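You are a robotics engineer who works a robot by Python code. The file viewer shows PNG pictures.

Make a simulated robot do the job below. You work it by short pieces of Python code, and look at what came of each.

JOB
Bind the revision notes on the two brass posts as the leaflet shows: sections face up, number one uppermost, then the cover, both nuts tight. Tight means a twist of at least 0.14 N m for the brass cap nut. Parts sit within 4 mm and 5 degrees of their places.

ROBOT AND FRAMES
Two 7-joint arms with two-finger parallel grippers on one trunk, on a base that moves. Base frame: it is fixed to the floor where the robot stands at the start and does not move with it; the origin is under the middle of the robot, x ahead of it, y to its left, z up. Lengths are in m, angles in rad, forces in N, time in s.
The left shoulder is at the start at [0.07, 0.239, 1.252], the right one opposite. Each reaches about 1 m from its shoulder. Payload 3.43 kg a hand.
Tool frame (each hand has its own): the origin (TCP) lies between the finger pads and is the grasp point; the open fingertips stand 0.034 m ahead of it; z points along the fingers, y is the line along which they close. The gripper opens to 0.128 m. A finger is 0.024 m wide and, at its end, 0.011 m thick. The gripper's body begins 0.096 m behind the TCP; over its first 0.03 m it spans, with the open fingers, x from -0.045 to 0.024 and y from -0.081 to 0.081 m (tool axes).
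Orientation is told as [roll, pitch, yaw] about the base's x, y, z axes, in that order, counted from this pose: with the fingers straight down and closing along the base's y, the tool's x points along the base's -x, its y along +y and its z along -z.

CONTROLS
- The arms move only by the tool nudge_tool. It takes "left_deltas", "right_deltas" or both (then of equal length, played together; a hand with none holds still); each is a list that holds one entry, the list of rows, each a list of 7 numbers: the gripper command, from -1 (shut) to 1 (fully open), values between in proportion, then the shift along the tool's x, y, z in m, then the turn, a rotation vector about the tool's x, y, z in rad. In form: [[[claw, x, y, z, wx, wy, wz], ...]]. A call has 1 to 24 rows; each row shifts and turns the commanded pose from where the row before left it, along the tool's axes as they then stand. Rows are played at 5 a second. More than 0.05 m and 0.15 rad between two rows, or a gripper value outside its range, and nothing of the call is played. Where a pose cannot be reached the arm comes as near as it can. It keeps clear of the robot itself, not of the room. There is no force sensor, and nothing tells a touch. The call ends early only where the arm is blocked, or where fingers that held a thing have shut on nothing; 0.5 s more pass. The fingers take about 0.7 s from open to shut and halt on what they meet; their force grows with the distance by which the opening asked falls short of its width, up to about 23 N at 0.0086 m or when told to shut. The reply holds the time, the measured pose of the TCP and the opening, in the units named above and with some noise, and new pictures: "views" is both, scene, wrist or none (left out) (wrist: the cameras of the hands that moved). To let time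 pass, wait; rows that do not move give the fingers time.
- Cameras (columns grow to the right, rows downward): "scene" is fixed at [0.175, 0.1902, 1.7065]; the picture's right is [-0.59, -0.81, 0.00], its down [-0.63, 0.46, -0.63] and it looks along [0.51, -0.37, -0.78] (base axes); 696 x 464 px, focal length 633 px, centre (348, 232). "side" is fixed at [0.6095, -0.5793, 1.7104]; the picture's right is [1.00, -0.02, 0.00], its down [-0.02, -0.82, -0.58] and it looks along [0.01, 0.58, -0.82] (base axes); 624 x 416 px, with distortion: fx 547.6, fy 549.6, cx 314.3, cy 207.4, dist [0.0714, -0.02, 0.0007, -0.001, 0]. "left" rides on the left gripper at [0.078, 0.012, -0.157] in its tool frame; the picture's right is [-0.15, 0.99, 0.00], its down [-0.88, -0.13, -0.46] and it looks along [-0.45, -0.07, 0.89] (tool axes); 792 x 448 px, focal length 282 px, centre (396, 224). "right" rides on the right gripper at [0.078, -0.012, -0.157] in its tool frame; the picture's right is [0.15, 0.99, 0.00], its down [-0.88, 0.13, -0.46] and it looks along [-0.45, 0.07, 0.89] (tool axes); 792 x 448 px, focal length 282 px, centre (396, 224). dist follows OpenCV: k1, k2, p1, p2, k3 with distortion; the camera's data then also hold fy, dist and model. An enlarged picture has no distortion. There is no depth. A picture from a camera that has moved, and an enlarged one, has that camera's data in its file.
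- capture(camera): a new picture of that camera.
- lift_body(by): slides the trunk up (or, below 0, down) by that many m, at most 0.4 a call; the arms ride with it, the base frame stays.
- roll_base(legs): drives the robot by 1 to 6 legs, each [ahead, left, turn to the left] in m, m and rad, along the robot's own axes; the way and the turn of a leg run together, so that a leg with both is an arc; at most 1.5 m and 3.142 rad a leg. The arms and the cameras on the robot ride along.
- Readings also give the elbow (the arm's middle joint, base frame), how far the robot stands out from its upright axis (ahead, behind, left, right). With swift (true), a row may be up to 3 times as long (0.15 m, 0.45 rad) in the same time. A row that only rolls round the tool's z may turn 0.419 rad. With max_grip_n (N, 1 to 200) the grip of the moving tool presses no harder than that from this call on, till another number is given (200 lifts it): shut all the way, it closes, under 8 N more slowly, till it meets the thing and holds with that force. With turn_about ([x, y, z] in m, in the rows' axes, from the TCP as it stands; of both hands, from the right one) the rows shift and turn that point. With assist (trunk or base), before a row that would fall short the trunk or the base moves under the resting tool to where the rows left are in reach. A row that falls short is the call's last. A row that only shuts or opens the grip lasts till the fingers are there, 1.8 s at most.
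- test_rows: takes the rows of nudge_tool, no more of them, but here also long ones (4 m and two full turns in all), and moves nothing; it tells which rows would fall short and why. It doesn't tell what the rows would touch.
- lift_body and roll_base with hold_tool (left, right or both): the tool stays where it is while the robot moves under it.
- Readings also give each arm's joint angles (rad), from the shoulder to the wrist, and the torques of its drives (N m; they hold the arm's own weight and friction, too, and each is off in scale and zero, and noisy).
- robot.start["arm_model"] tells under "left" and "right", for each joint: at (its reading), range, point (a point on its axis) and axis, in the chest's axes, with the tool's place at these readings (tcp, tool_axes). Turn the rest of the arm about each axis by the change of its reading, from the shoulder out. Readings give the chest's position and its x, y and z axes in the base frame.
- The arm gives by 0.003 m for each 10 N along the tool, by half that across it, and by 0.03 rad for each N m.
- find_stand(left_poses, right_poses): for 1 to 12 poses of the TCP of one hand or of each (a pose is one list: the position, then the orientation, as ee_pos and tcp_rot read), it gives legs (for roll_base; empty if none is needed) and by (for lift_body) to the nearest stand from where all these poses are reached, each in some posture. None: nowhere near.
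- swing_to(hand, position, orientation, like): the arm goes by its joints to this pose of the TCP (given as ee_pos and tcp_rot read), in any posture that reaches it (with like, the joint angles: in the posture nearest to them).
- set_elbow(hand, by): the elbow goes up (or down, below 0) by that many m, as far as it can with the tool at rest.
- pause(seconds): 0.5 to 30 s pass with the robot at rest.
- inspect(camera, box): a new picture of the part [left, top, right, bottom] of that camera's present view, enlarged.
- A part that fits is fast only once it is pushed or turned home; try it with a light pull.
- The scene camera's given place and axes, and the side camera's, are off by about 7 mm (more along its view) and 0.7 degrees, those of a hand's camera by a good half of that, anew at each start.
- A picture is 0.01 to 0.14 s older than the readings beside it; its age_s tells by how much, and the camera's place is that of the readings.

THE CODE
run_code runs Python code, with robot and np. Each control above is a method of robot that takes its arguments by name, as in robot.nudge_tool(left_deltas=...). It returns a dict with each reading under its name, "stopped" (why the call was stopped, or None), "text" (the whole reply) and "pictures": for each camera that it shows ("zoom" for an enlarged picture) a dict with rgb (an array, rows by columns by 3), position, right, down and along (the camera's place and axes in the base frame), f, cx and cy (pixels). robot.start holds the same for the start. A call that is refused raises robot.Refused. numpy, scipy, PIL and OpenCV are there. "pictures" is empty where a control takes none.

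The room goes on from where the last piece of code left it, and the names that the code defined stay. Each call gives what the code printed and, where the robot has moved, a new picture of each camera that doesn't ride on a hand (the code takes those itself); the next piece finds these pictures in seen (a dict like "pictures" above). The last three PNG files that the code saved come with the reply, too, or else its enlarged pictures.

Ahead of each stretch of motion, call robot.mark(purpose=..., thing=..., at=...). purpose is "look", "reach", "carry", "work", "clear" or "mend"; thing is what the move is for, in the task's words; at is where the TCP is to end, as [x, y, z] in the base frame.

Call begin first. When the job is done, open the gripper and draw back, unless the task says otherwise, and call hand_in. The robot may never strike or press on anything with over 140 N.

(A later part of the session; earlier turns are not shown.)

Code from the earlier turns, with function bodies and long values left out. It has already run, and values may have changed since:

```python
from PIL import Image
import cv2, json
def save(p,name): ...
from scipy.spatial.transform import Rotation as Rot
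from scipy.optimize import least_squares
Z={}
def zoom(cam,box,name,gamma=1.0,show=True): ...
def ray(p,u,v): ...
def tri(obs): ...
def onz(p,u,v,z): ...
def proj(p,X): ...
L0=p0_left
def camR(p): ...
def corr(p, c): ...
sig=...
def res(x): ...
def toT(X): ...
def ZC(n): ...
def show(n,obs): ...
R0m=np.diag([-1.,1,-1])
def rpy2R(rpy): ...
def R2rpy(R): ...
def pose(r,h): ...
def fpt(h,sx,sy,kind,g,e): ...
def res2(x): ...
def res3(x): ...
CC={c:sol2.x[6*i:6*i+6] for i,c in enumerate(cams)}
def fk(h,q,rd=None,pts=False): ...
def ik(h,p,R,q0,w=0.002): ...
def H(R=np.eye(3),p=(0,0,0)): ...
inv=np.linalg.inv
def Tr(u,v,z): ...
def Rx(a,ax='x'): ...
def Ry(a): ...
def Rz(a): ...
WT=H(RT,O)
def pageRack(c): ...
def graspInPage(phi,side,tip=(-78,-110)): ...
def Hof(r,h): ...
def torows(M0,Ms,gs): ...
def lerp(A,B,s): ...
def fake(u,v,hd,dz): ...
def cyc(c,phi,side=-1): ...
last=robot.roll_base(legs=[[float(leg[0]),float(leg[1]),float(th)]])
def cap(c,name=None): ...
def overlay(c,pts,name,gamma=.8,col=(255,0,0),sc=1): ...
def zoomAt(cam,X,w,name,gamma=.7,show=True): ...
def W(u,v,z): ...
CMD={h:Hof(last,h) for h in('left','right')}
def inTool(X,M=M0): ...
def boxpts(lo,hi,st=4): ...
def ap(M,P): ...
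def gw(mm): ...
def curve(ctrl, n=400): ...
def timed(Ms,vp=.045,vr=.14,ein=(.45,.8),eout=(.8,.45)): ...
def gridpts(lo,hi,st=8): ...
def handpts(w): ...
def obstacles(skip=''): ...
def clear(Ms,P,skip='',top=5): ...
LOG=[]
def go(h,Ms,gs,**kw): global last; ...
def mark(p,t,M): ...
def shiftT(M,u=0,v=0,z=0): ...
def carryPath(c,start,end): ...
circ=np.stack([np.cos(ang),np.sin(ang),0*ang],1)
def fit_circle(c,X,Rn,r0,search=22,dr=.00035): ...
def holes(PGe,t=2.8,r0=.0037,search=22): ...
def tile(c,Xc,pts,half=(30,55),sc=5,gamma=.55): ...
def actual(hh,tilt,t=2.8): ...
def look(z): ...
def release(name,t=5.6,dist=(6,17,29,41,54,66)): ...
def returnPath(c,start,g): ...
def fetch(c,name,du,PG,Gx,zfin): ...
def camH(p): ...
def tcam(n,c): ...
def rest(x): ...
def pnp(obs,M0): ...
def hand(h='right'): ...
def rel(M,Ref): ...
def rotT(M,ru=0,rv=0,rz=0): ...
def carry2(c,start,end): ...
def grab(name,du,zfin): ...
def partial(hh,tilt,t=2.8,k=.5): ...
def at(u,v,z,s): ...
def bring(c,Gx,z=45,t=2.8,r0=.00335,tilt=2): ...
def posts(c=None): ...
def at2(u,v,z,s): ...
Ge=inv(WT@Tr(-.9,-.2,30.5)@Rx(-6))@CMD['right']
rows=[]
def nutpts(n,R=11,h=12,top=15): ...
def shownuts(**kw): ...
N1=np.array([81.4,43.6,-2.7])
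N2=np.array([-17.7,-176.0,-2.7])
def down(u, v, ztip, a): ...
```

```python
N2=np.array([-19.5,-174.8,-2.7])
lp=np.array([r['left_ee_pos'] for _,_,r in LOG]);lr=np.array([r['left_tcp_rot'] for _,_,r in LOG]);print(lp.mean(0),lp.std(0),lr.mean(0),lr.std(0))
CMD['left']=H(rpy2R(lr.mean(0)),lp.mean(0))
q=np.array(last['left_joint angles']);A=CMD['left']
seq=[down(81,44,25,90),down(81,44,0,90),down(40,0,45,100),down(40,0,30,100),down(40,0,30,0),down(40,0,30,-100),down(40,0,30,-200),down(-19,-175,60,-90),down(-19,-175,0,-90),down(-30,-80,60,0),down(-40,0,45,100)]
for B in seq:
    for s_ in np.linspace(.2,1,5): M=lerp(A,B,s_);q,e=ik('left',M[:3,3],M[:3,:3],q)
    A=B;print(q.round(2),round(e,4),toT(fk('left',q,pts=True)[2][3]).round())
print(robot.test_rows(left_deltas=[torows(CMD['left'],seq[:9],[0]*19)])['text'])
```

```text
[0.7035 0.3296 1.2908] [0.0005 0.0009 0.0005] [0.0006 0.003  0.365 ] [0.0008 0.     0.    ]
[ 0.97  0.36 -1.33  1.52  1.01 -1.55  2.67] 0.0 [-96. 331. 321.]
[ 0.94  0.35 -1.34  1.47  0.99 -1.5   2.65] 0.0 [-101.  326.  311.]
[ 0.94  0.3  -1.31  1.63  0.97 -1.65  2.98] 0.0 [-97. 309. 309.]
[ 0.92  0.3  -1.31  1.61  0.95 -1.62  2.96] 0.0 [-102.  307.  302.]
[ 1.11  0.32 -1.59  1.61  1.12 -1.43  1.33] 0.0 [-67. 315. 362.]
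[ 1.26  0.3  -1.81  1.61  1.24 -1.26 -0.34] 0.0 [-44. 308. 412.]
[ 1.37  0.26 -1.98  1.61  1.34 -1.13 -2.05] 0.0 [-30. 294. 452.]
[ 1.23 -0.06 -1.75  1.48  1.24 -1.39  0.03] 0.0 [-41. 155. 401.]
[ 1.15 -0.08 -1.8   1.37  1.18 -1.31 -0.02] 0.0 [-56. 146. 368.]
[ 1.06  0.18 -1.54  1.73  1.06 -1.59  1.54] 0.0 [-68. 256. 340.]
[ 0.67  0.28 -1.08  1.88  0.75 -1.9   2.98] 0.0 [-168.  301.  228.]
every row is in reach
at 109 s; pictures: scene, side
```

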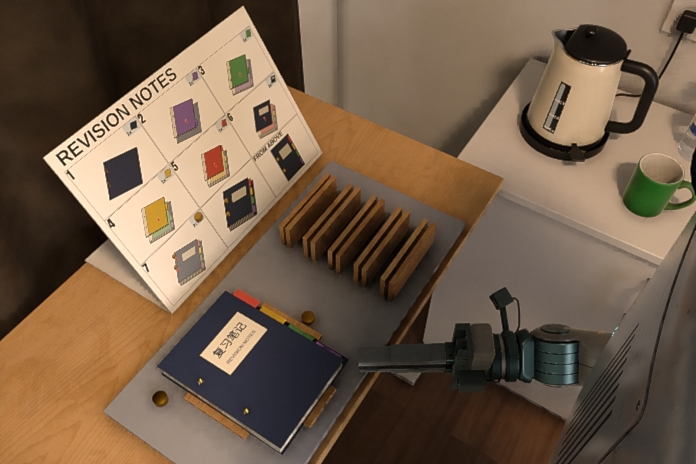

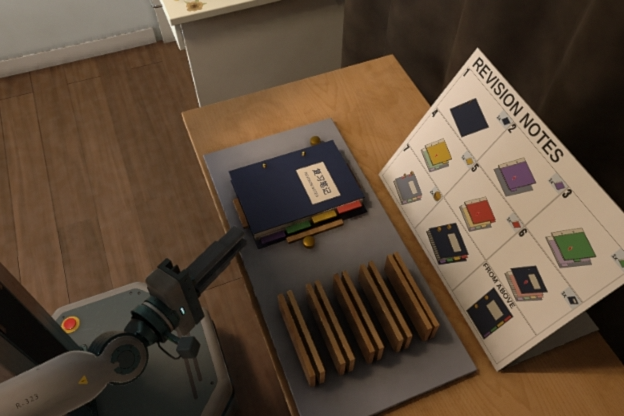

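```python
tgt=down(N1[0],N1[1],7,88)
cv_=curve([CMD['left'],down(N1[0],N1[1],110,88),tgt]);p_=timed(cv_,eout=(.8,.55,.3,.12))
print(len(p_),clear(cv_[::8],handpts(40),top=4),[toT(M[:3,3]).round() for M in p_[-5:]])
mark('reach','first nut',down(N1[0],N1[1],-.7,88))
go('left',p_,[gw(x) for x in np.interp(np.arange(len(p_)),[0,7],[118,38])])
LBOX=[326,130,486,220]
zoom('left',LBOX,'lA',.7)
_=zoomAt('scene',W(*N1)+[0,0,.01],116,'sA')
```

```text
15 [('mat', (13.5, 49)), ('table', (17.5, 49)), ('back', (19.3, 49)), ('postF', (30.6, 49))] [array([ 93.,  54., 118.]), array([86., 47., 84.]), array([82., 44., 60.]), array([82., 44., 47.]), array([81., 44., 41.])]
t 113.6 T [80.2 43.1 42.6] err mm [-1.2 -0.5  1.3] mrad [-4.   0.1 -2.4] w 0.038
  q [1.089, 0.375, -1.569, 1.508, 1.127, -1.37, 2.714] tau [26.79, 2.0, 9.13, 4.19, -0.01, -0.01, -0.03] elbow [-70. 336. 357.] chest z 1.413 [("left joints allow a turn about the tool's z of", [5.76, -0.349])]
at 114 s; pictures: scene, side, lA.png, sA.png
```

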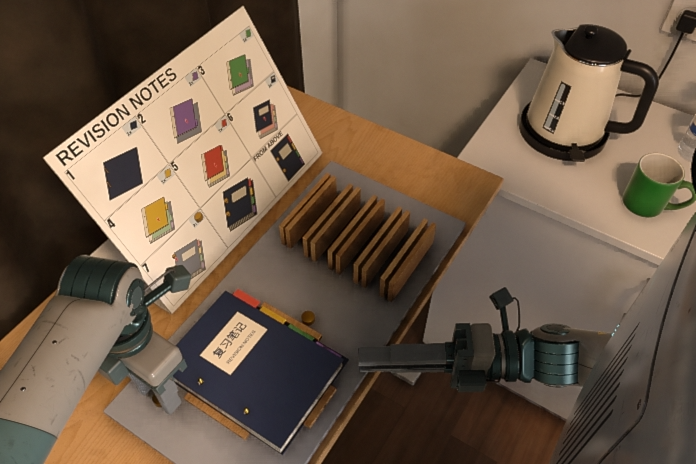

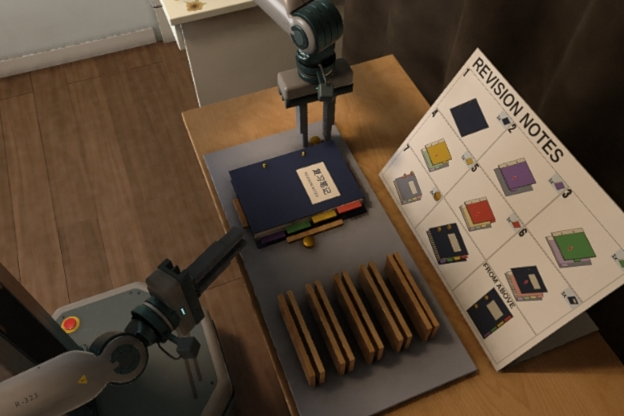

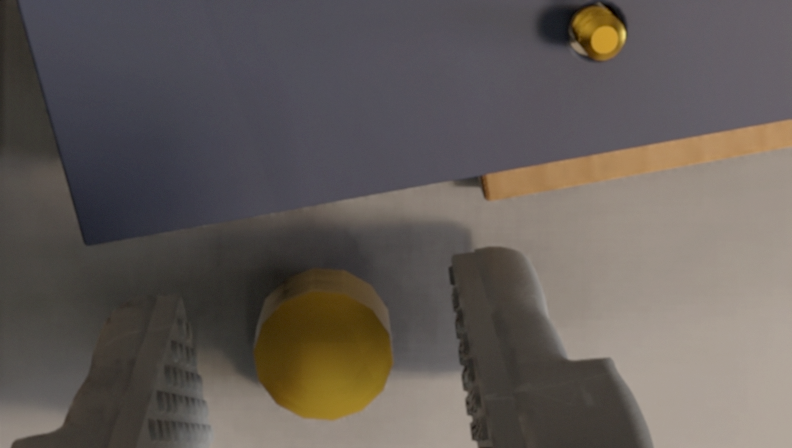

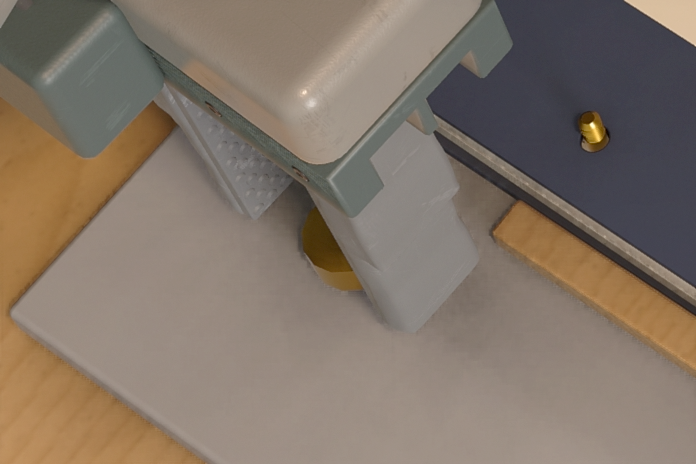

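```python
Z['l38']=Z['lA']
NOML=lerp(inv(Hof(robot.start,'left'))@camH(L0),inv(Hof(last,'left'))@camH(Z['lA']),.5);print(NOML)
def lcam(n,c):
    q=dict(Z[n]);q['position']=NOML[:3,3];q['right'],q['down'],q['along']=NOML[:3,:3].T;return corr(q,c)
hw,dl=.0115,.0008
def resl(c):
    ob=[('l_fing',99,187,(hw,-.0639-dl,.0345)),('l_fing',126,270,(-hw,-.0639-dl,.0345)),('l_fing',641,111,(hw,.0639+dl,.0345)),('l_fing',642,200,(-hw,.0639+dl,.0345)),('l38',182,294,(hw,-.019-dl,.0345)),('l38',452,255,(hw,.019+dl,.0345))]
    return np.r_[np.concatenate([proj(lcam(n,c),X)-[u,v] for n,u,v,X in ob]),(c-CC['left'])/sig['left']]
s=least_squares(resl,CC['left'],x_scale=.001);CL=s.x;print(CL,s.fun.round(1))
def fingpts(M,w): return ap(M,np.array([[x,s*(w/2+.8),z] for x in(11.5,-11.5) for s in(1,-1) for z in(34.5,25,15)])/1000)
M=Hof(last,'left')
a=ZC('sA');b=zoomAt('side',W(*N1)+[0,0,.01],104,'dA',show=False)
Image.fromarray(np.concatenate([tile(a,W(*N1)+[0,0,.012],fingpts(M,38),(130,100),3,.6),tile(b,W(*N1)+[0,0,.015],fingpts(M,38),(75,75),4,.6)],1)).save('f.png')
for zt in(33,34.5,36): print(zt,onz(lcam('l38',CL),323.5,356,zt/1000)*1000)
```

```text
[[-0.1451 -0.8806 -0.4511  0.0773]
 [ 0.9894 -0.1291 -0.0663  0.0124]
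 [ 0.0001 -0.4559  0.89   -0.1553]
 [ 0.      0.      0.      1.    ]]
[ 0.0003  0.0007 -0.0029 -0.0007  0.0065  0.0025] [ 0.2 -0.7  0.1  0.3  0.3 -1.4  0.1  0.5  0.1 -0.  -0.5  0.8 -0.1 -0.  -0.1 -0.1  0.3 -0. ]
33 [-0.5987 -0.7491 33.    ]
34.5 [-1.215  -0.8557 34.5   ]
36 [-1.8313 -0.9624 36.    ]
at 114 s; pictures: f.png
```

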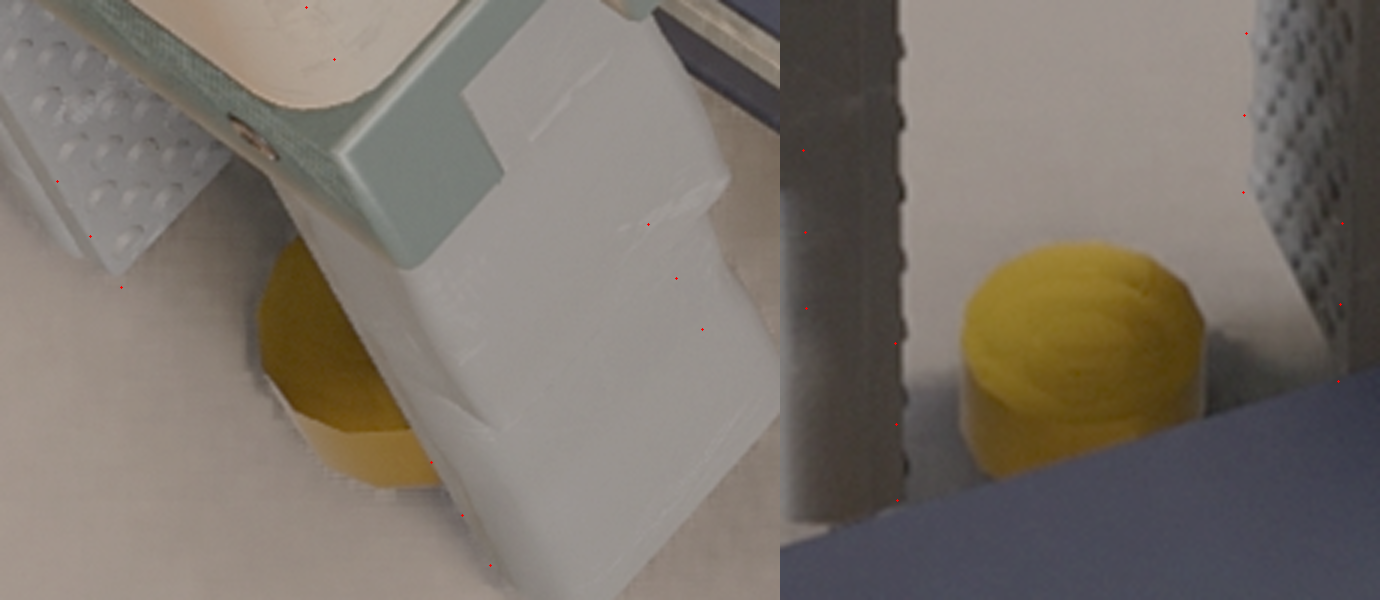

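```python
M=CMD['left'];g1=shiftT(M,.85,1.2,-8.5)
go('left',[shiftT(M,.7,1.0,-5.5),g1],[gw(34),gw(28)])
LBOX=[322,155,462,234]
zoom('left',LBOX,'lA',.6,False)
def nutInHand(n,x,y,zb,name,sc=1.5):
    c=lcam(n,CL);P=np.concatenate([np.array([x,y,z])/1000+.0101*circ[::3] for z in(zb,zb-11)]);overlay(c,P,name,.55,sc=sc)
nutInHand('lA',0,0,36.8,'lA')
```

```text
t 114.3 T [82.4 46.1 34. ] err mm [0.2 1.3 1.2] mrad [-4.   1.1 -2.4] w 0.0283
  q [1.079, 0.375, -1.571, 1.494, 1.122, -1.36, 2.704] tau [25.95, 2.07, 9.07, 3.63, -0.01, 0.2, -0.13] elbow [-78. 337. 358.] chest z 1.413 [("left joints allow a turn about the tool's z of", [5.76, -0.349])]
at 114 s; pictures: scene, side, lA.png
```

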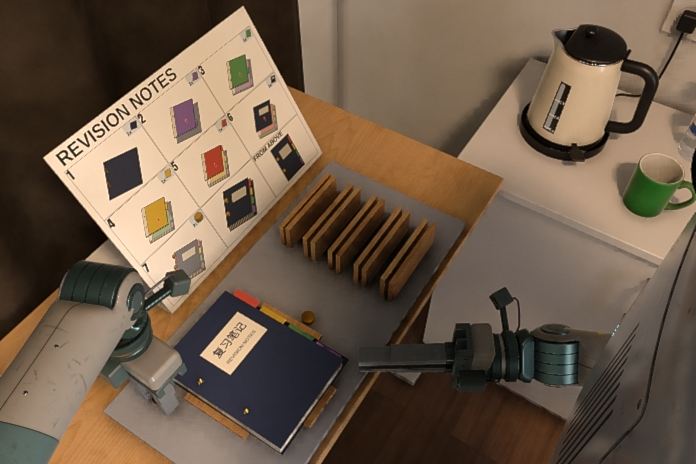

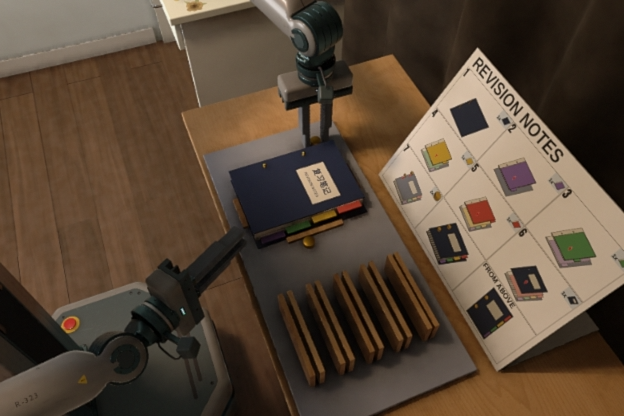

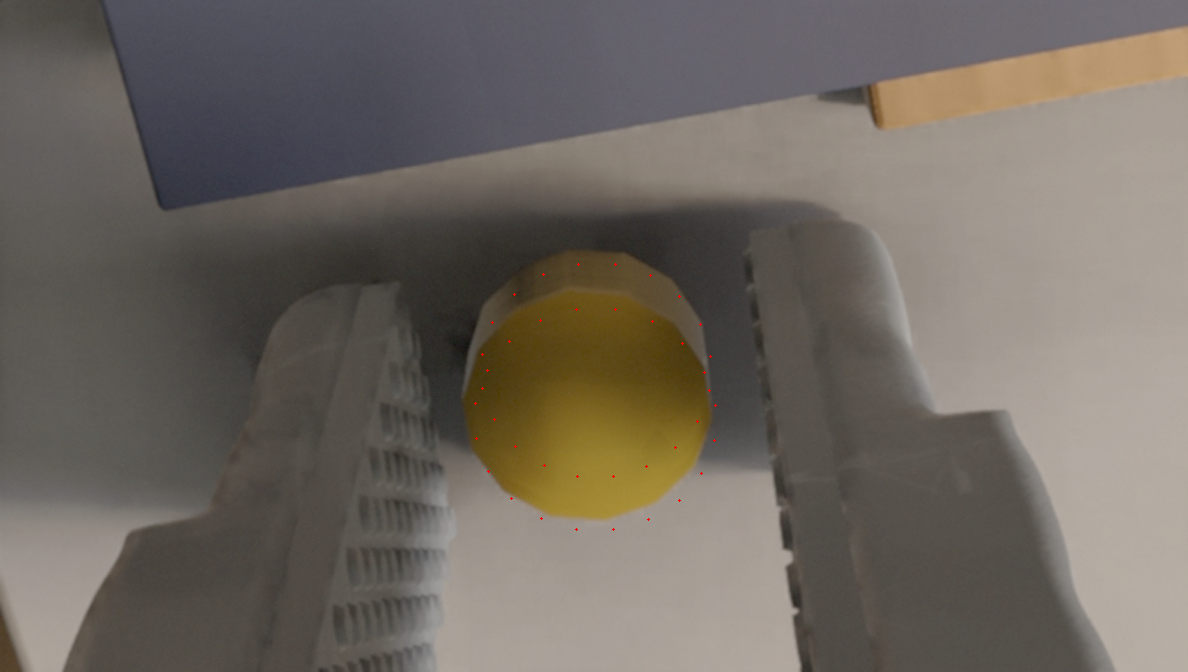

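```python
def fcheck(M,w,name='f.png',extra=None):
    Xc=ap(M,np.array([0,0,.030]));P=fingpts(M,w)
    if extra is not None: P=np.r_[P,extra]
    a=zoomAt('scene',Xc,116,'sA',show=False);b=zoomAt('side',Xc,104,'dA',show=False)
    Image.fromarray(np.concatenate([tile(a,Xc,P,(90,75),4,.6),tile(b,Xc,P,(60,60),5,.6)],1)).save(name)
fcheck(down(81.3,45,-.5,88),28.3)
```

```text
at 114 s; pictures: f.png
```

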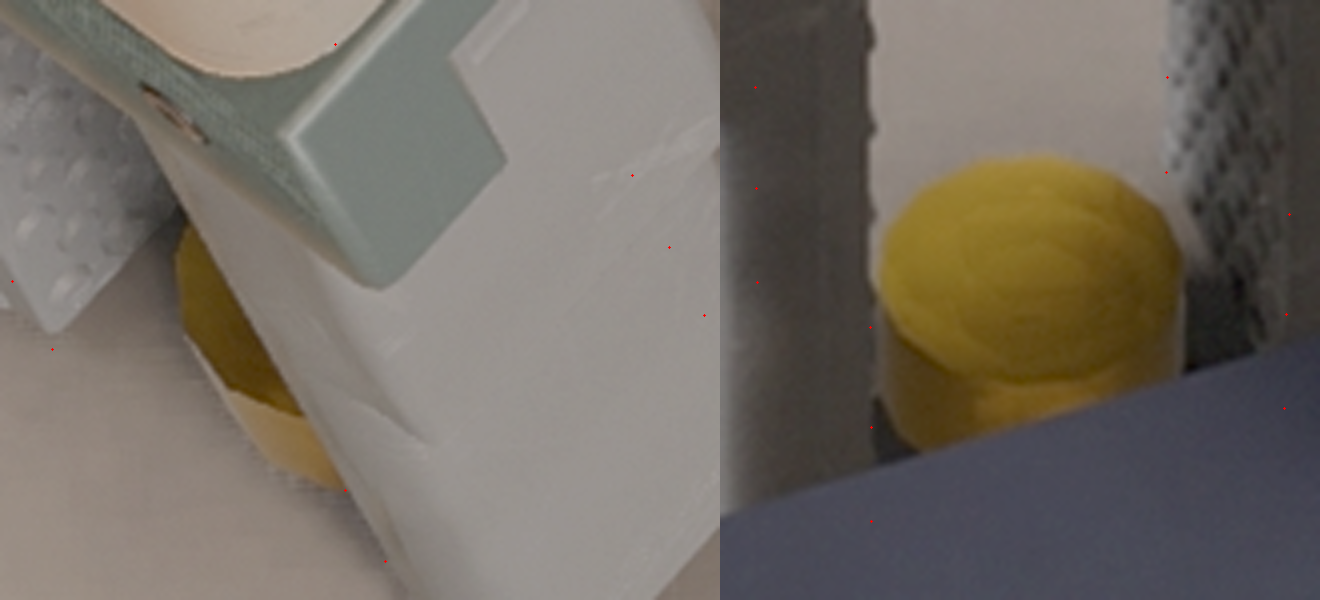

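```python
g1=shiftT(CMD['left'],.2,-.8,0)
go('left',[g1,g1],[gw(25),-1])
zoom('left',LBOX,'lA',.6,False);nutInHand('lA',0,0,36.8,'lA')
```

```text
t 115.1 T [82.6 45.5 33.6] err mm [0.2 1.5 0.8] mrad [-2.   1.1 -2.4] w 0.0199
  q [1.079, 0.374, -1.571, 1.491, 1.122, -1.36, 2.704] tau [26.25, 1.05, 9.1, 4.11, 0.07, 0.07, -0.02] elbow [-75. 337. 356.] chest z 1.413 [("left joints allow a turn about the tool's z of", [5.76, -0.349])]
at 115 s; pictures: scene, side, lA.png
```

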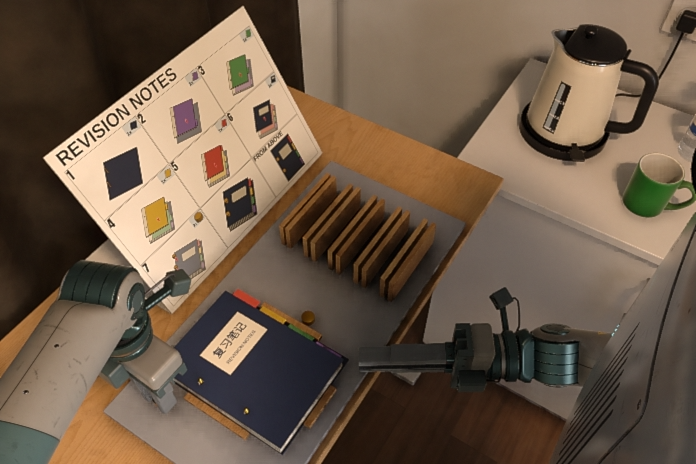

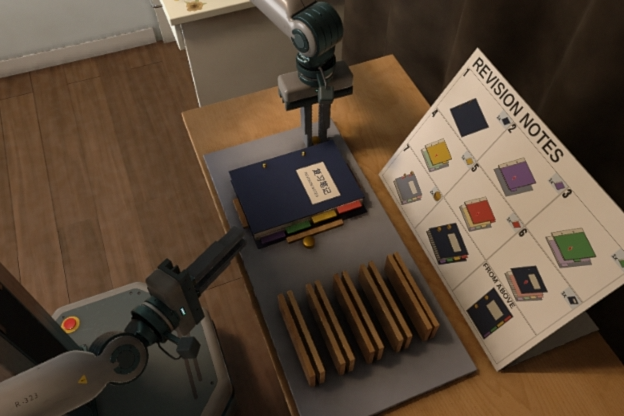

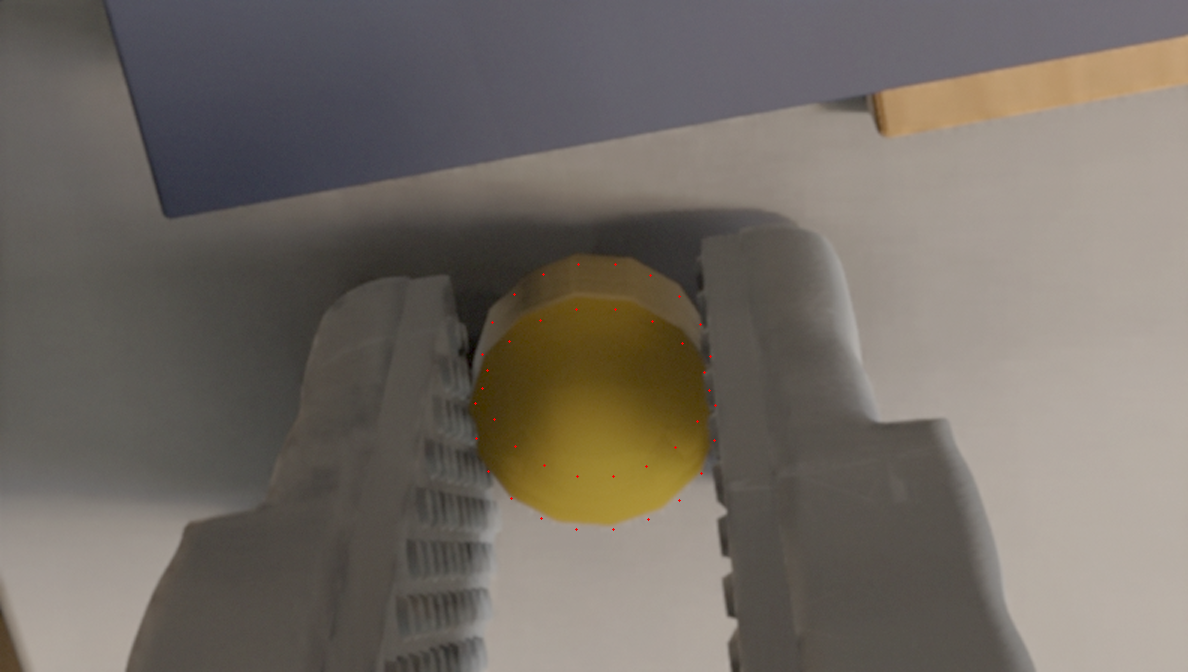

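```python
Z['nut1grip']=Z['lA']
# reference pictures of the bare posts from the parked right hand and the side camera
rF=zoomAt('right',W(0,0,33),132,'rPosts',show=False);dF=zoomAt('side',W(0,0,33),104,'dPosts',show=False)
PF=np.array([39.7,-.5]);PN=np.array([-40.35,-.4])
def postpts(p): return np.concatenate([W(p[0],p[1],z)+r*circ[::5]/1000 for z,r in[(26,2.5),(35.8,1.4)]])
Image.fromarray(np.concatenate([tile(c,W(*p,31),postpts(p),(36,36),4,.6) for p in(PN,PF) for c in(rF,dF)],1)).save('posts.png')
# nut frame -> commanded tool pose, from the grip on the mat
def nutM(u,v,zb,a): return WT@Tr(u,v,zb)@Rz(a)
GN=inv(nutM(N1[0],N1[1],-2.7,88))@CMD['left']
end=nutM(*PF,39,88)@GN
cv_=curve([CMD['left'],nutM(81,43,52,88)@GN,nutM(41,1,58,88)@GN,end]);p_=timed(cv_,vp=.022,ein=(.3,.7),eout=(.7,.4,.15))
print([toT((M@inv(GN))[:3,3]).round() for M in p_])
mark('carry','first nut',nutM(*PF,29,88)@GN)
go('left',p_,-1)
def nutview(n,name='nv.png'):
    n=np.array(n,float);Xc=W(*n)+[0,0,.002];P=np.concatenate([W(*n)+[0,0,z/1000]+10.1*circ[::2]/1000 for z in(0,11)])
    cs=[zoomAt('scene',Xc,116,'sA',show=False),zoomAt('side',Xc,104,'dA',show=False),zoomAt('right',Xc,132,'rA',show=False)]
    Image.fromarray(np.concatenate([tile(cs[0],Xc,P,(70,80),3,.55),tile(cs[1],Xc,P,(44,48),5,.55),tile(cs[2],Xc,P,(75,80),3,.55)],1)).save(name)
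nutview([*PF,39])
zoom('left',LBOX,'lA',.6,False);nutInHand('lA',.7,0,36.8,'lA',1)
```

```text
[array([81., 44.,  4.]), array([80., 42., 18.]), array([76., 38., 38.]), array([66., 28., 53.]), array([52., 12., 55.]), array([43.,  3., 49.]), array([40., -0., 42.]), array([40., -0., 39.])]
t 117.2 T [39.9 -0.5 74.8] err mm [-0.8 -0.4  0.3] mrad [-2.   1.1 -2.4] w 0.0199
  q [1.105, 0.335, -1.564, 1.649, 1.121, -1.461, 2.876] tau [25.4, 1.01, 9.36, 4.2, -0.02, 0.16, -0.06] elbow [-68. 322. 363.] chest z 1.4135 [("left joints allow a turn about the tool's z of", [5.934, -0.698])]
at 117 s; pictures: scene, side, posts.png, nv.png, lA.png
```

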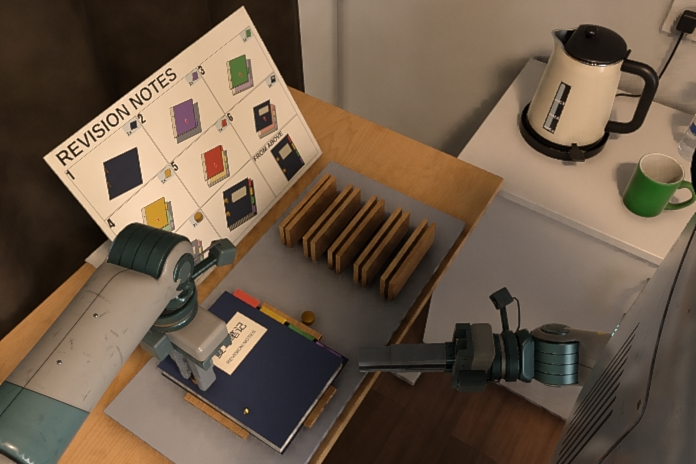

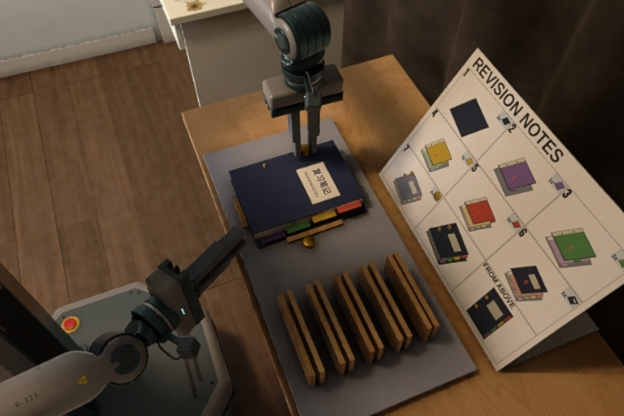

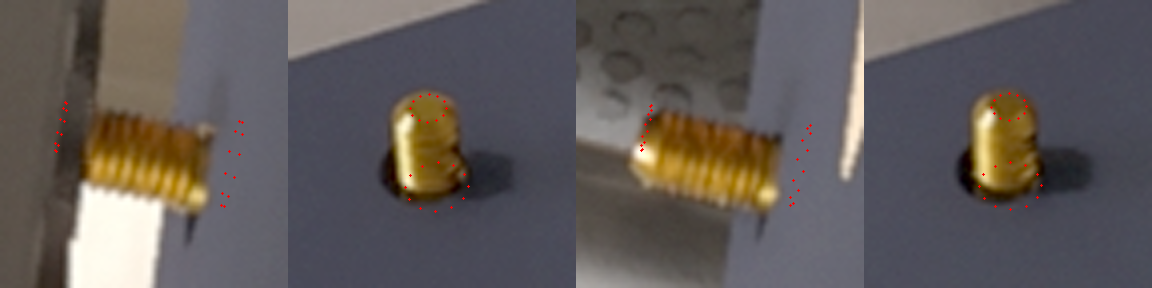

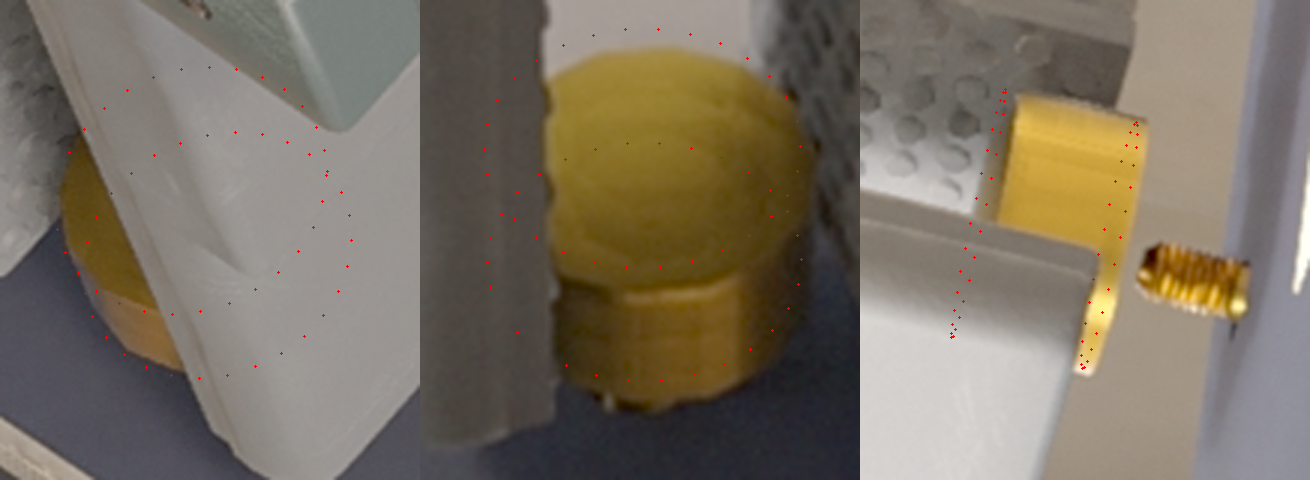

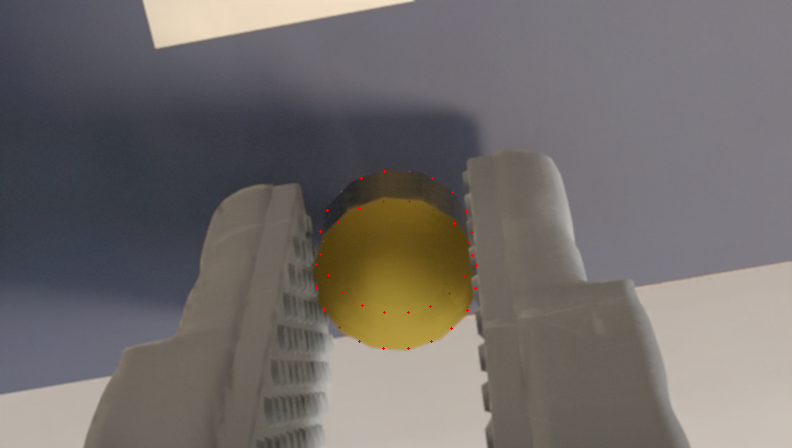

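```python
M=CMD['left']
go('left',[shiftT(M,-.45,.7,z) for z in(-.6,-2,-3.5)],-1)
def rview(p,name='rv.png',z=34):
    c=zoomAt('right',W(*p,z),132,'rA',show=False);Image.fromarray(tile(c,W(*p,z),[],(80,70),5,.55)).save(name)
nutview([PF[0]-.3,PF[1],34.3])
```

```text
t 118.2 T [40.3  1.3 72.5] err mm [0.  0.7 1.5] mrad [-2.   1.1 -2.4] w 0.0199
  q [1.101, 0.335, -1.566, 1.644, 1.117, -1.457, 2.873] tau [25.62, 1.28, 9.1, 4.04, -0.02, 0.18, -0.07] elbow [-65. 319. 364.] chest z 1.4135 [("left joints allow a turn about the tool's z of", [5.934, -0.698])]
at 118 s; pictures: scene, side, nv.png
```

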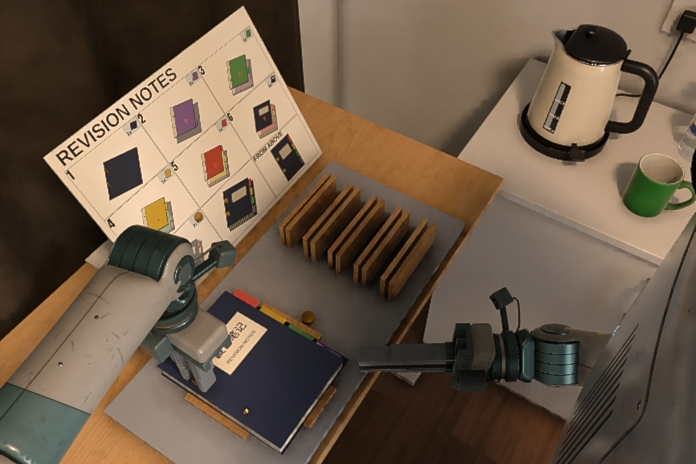

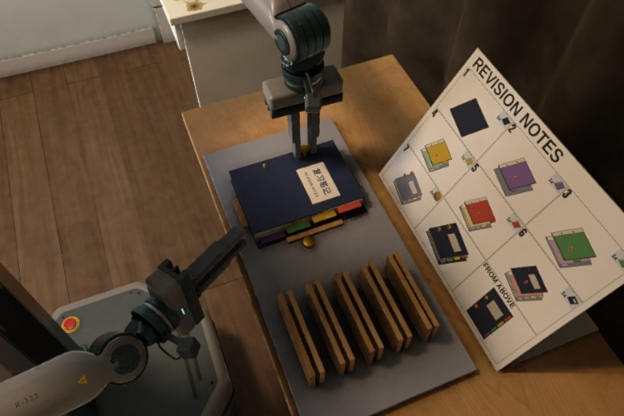

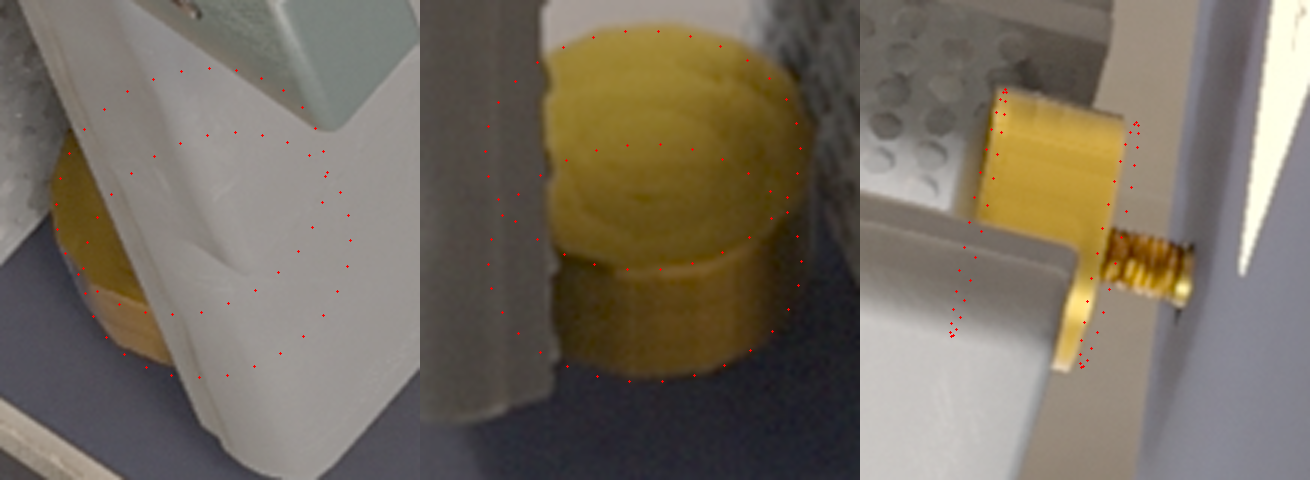

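```python
def rect(c,p,off=(0,0),sc=14,xr=(-21,21),zr=(22,54)):
    X0=W(p[0],p[1],0);d=X0-c['position'];d[2]=0;d/=np.linalg.norm(d);r=np.cross(d,[0,0,1.])
    xs=np.arange(xr[0],xr[1],1/sc)+off[0];zs=np.arange(zr[1],zr[0],-1/sc)+off[1]
    P=X0+xs[None,:,None]/1000*r+zs[:,None,None]/1000*np.array([0,0,1.])
    q=(proj(c,P)-.5).astype(np.float32);im=cv2.remap((255*(c['rgb']/255.)**.6).astype(np.uint8),q[...,0],q[...,1],cv2.INTER_CUBIC)
    for z in range(zr[0]+2,zr[1],2):
        y=int((zr[1]-z)*sc);cv2.putText(im,str(z),(2,y+4),0,.4,(255,0,0),1)
        for x in(-10,0,10): cv2.circle(im,(int((x-xr[0])*sc),y),1,(255,0,0),-1)
    return im
RB=None
def rv(p,off):
    c=zoomAt('right',W(*p,36),132,'rA',show=False)
    for k in('position','right','down','along'): c[k]=rF[k]
    return rect(c,p,off)
i0=rect(rF,PF);i1=rv(PF,(0,0))
M=CMD['left']
go('left',[shiftT(M,-.7,.3,z) for z in(-.8,-2.2,-3.5)],-1)
i2=rv(PF,(0,0))
Image.fromarray(np.concatenate([i0[:,100:-100],i1,i2],1)).save('rv.png')
nutview([PF[0]-.3,PF[1],31.4])
```

```text
t 119.2 T [38.6  2.3 68.7] err mm [-1.   1.4  1.2] mrad [-4.   0.1 -2.4] w 0.0199
  q [1.096, 0.337, -1.567, 1.646, 1.108, -1.452, 2.873] tau [24.75, 0.43, 8.94, 4.49, 0.45, -0.3, -0.1] elbow [-67. 318. 356.] chest z 1.4135 [("left joints allow a turn about the tool's z of", [5.934, -0.698])]
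at 119 s; pictures: scene, side, rv.png, nv.png
```

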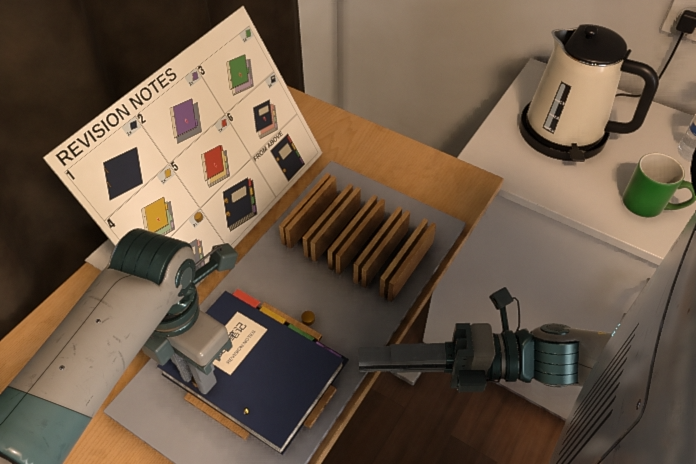

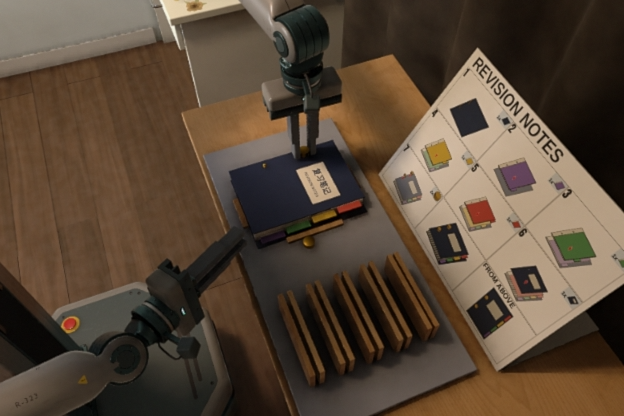

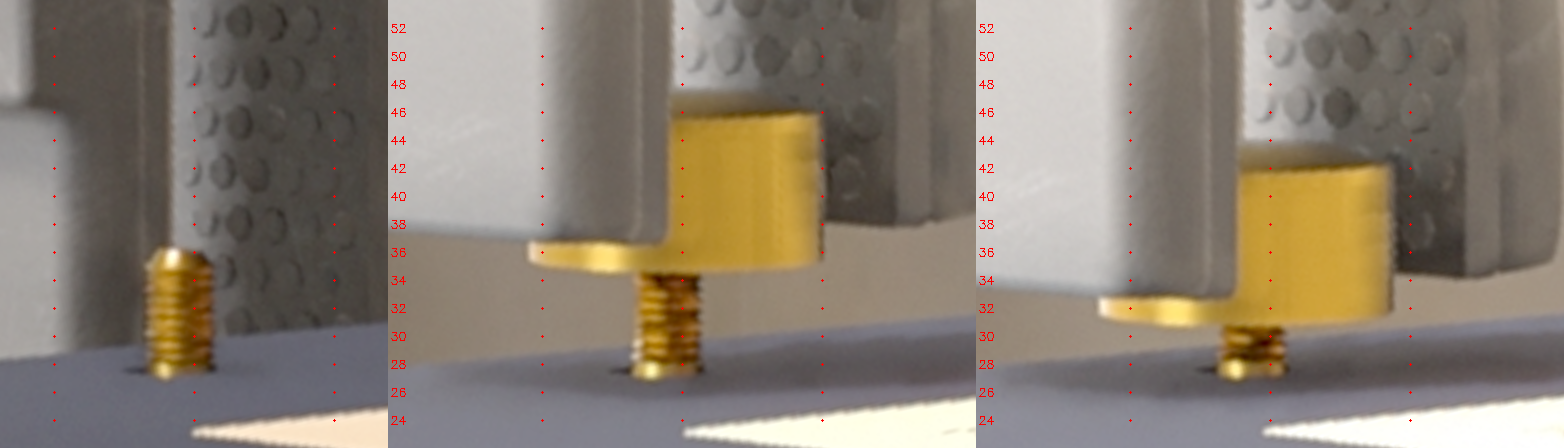

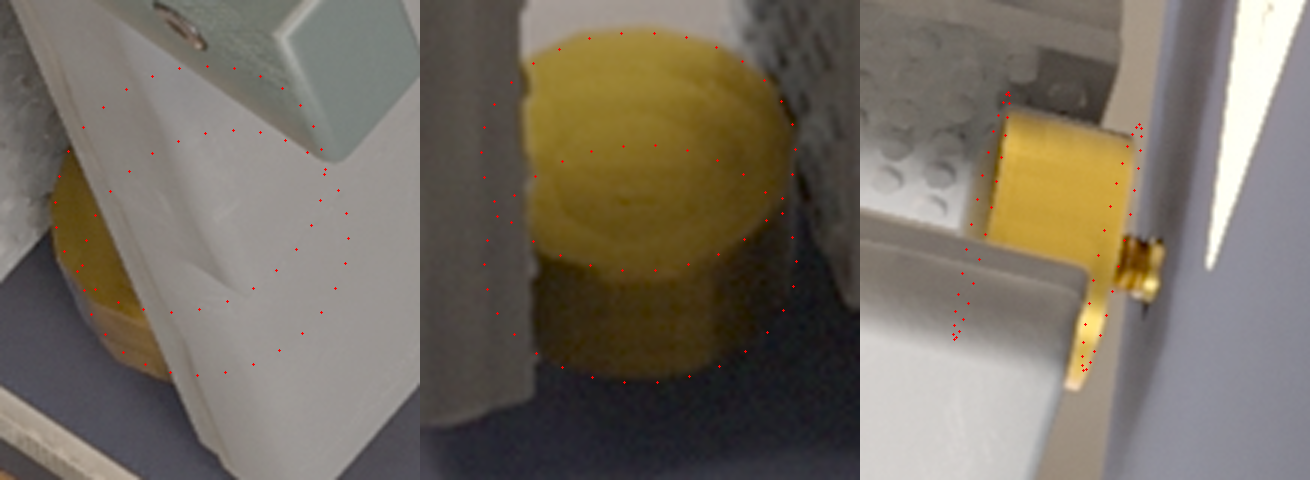

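```python
M=CMD['left']
go('left',[shiftT(M,.35,-.3,z) for z in(-1,-2.2)],-1)
i3=rv(PF,(0,0));Image.fromarray(np.concatenate([i2,i3],1)).save('rv.png')
```

```text
t 119.8 T [39.5  0.4 67.2] err mm [-0.4 -0.2  1.9] mrad [-2.   1.1 -0.4] w 0.0199
  q [1.094, 0.333, -1.567, 1.639, 1.11, -1.452, 2.871] tau [24.0, -0.78, 8.91, 4.51, 0.34, 0.58, -0.09] elbow [-66. 320. 359.] chest z 1.4135 [("left joints allow a turn about the tool's z of", [5.934, -0.698])]
at 120 s; pictures: scene, side, rv.png
```

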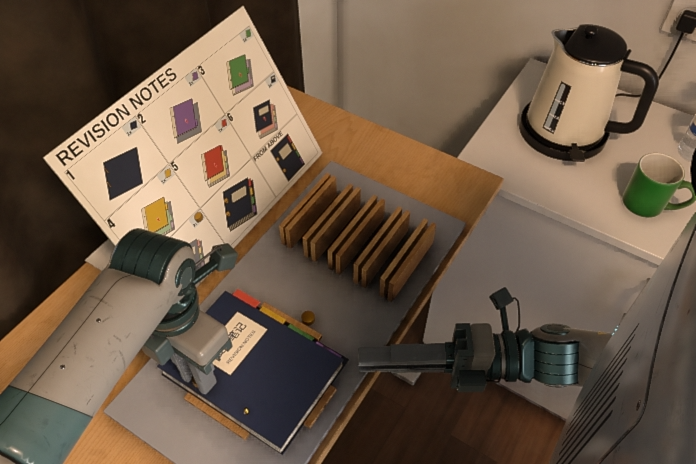

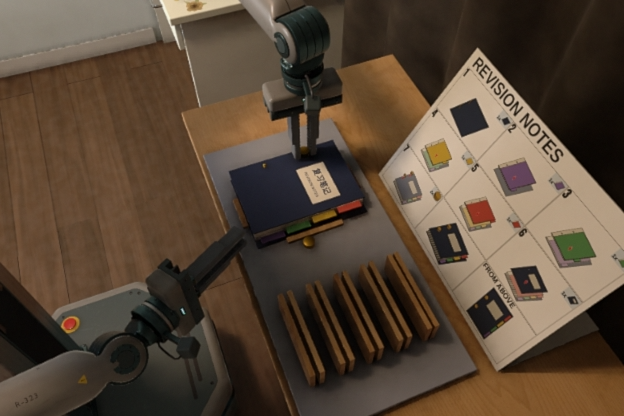

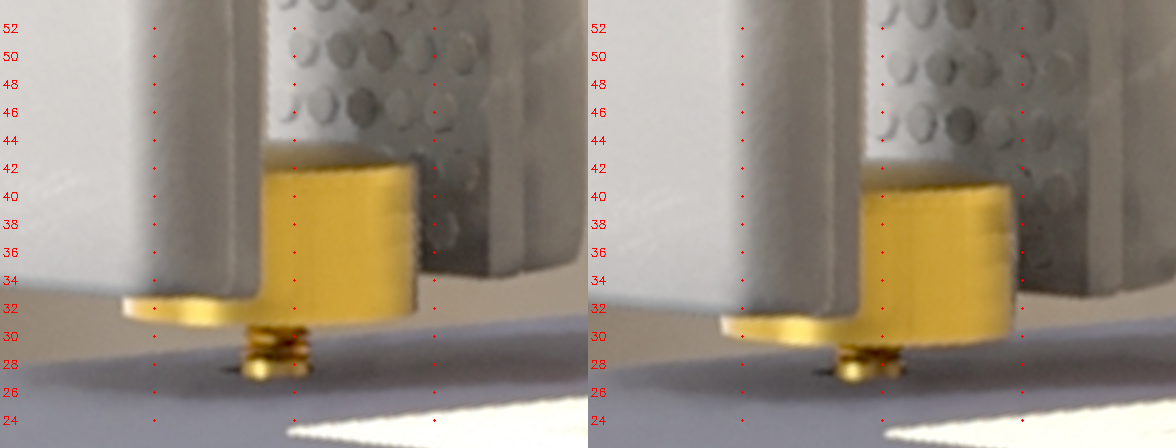

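```python
def screw(deg,dz,ex=.7,ey=0,step=.148,g=-1,du=0,dv=0):
    M=CMD['left'];n=int(np.ceil(abs(np.radians(deg))/step))
    Ms=[shiftT(M@Tr(ex,ey,0)@Rz(deg*(i+1)/n)@Tr(-ex,-ey,0),du*(i+1)/n,dv*(i+1)/n,-(dz[0]*min(1,(i+1)/2)+dz[1]*(i+1)/n)) for i in range(n)]
    go('left',Ms,g)
mark('work','first nut',shiftT(CMD['left'],0,0,-2))
screw(178,(.6,.5))
i4=rv(PF,(0,0));Image.fromarray(np.concatenate([i3,i4],1)).save('rv.png')
zoom('left',LBOX,'lA',.6,False);nutInHand('lA',.7,0,36.8,'lA',1)
```

```text
t 124.5 T [39.4 -0.6 65.3] err mm [-0.6  0.2  1.1] mrad [ 1.  -2.   4.3] w 0.0199
  q [1.347, 0.284, -1.941, 1.639, 1.302, -1.164, -0.113] tau [24.93, -0.68, 7.84, 3.56, 0.61, 0.22, -0.11] elbow [-28. 301. 446.] chest z 1.414 [("left joints allow a turn about the tool's z of", [2.793, -3.84])]
at 125 s; pictures: scene, side, rv.png, lA.png
```

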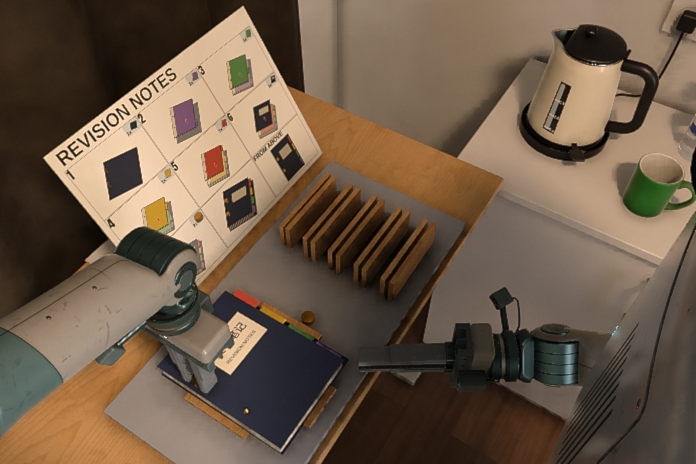

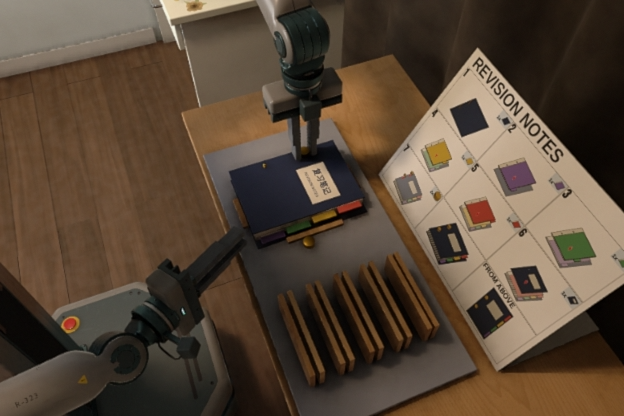

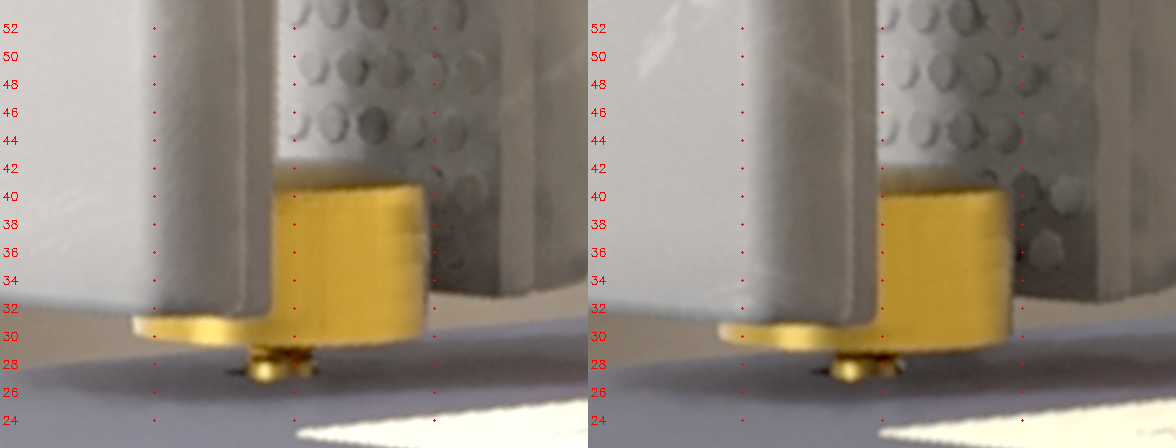

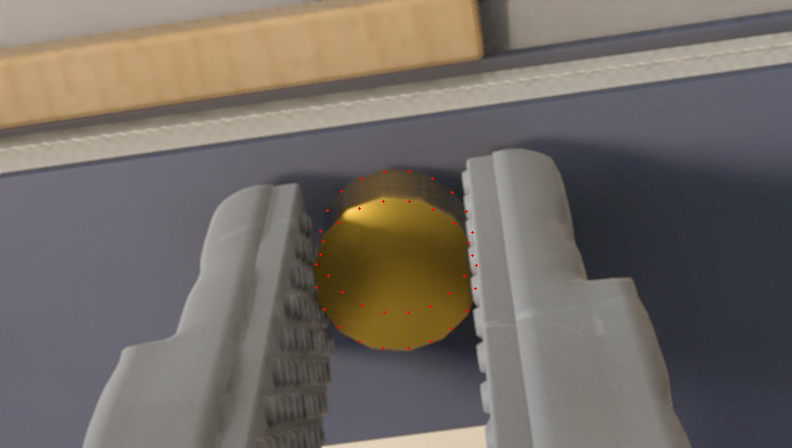

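```python
def nutcrop(n): return cv2.resize((255*(Z[n]['rgb'][150:370,290:500]/255.)**.5).astype(np.uint8),None,fx=2.5,fy=2.5,interpolation=cv2.INTER_CUBIC)
Z['n1a']=Z['lA']
screw(152,(0,.35))
i5=rv(PF,(0,0));Image.fromarray(np.concatenate([i4,i5],1)).save('rv.png')
zoom('left',LBOX,'n1b',.6,False);Image.fromarray(np.concatenate([nutcrop(n) for n in('n1a','n1b')],1)).save('lA.png')
```

```text
t 128.7 T [40.4  0.9 65.6] err mm [0.8 0.4 1.7] mrad [-2.7  0.8 -3. ] w 0.0199
  q [1.492, 0.218, -2.161, 1.642, 1.426, -0.97, -2.728] tau [25.66, -0.25, 7.47, 2.12, 0.47, 0.27, -0.08] elbow [-20. 275. 498.] chest z 1.4131 [("left joints allow a turn about the tool's z of", [0.175, -6.283])]
at 129 s; pictures: scene, side, rv.png, lA.png
```

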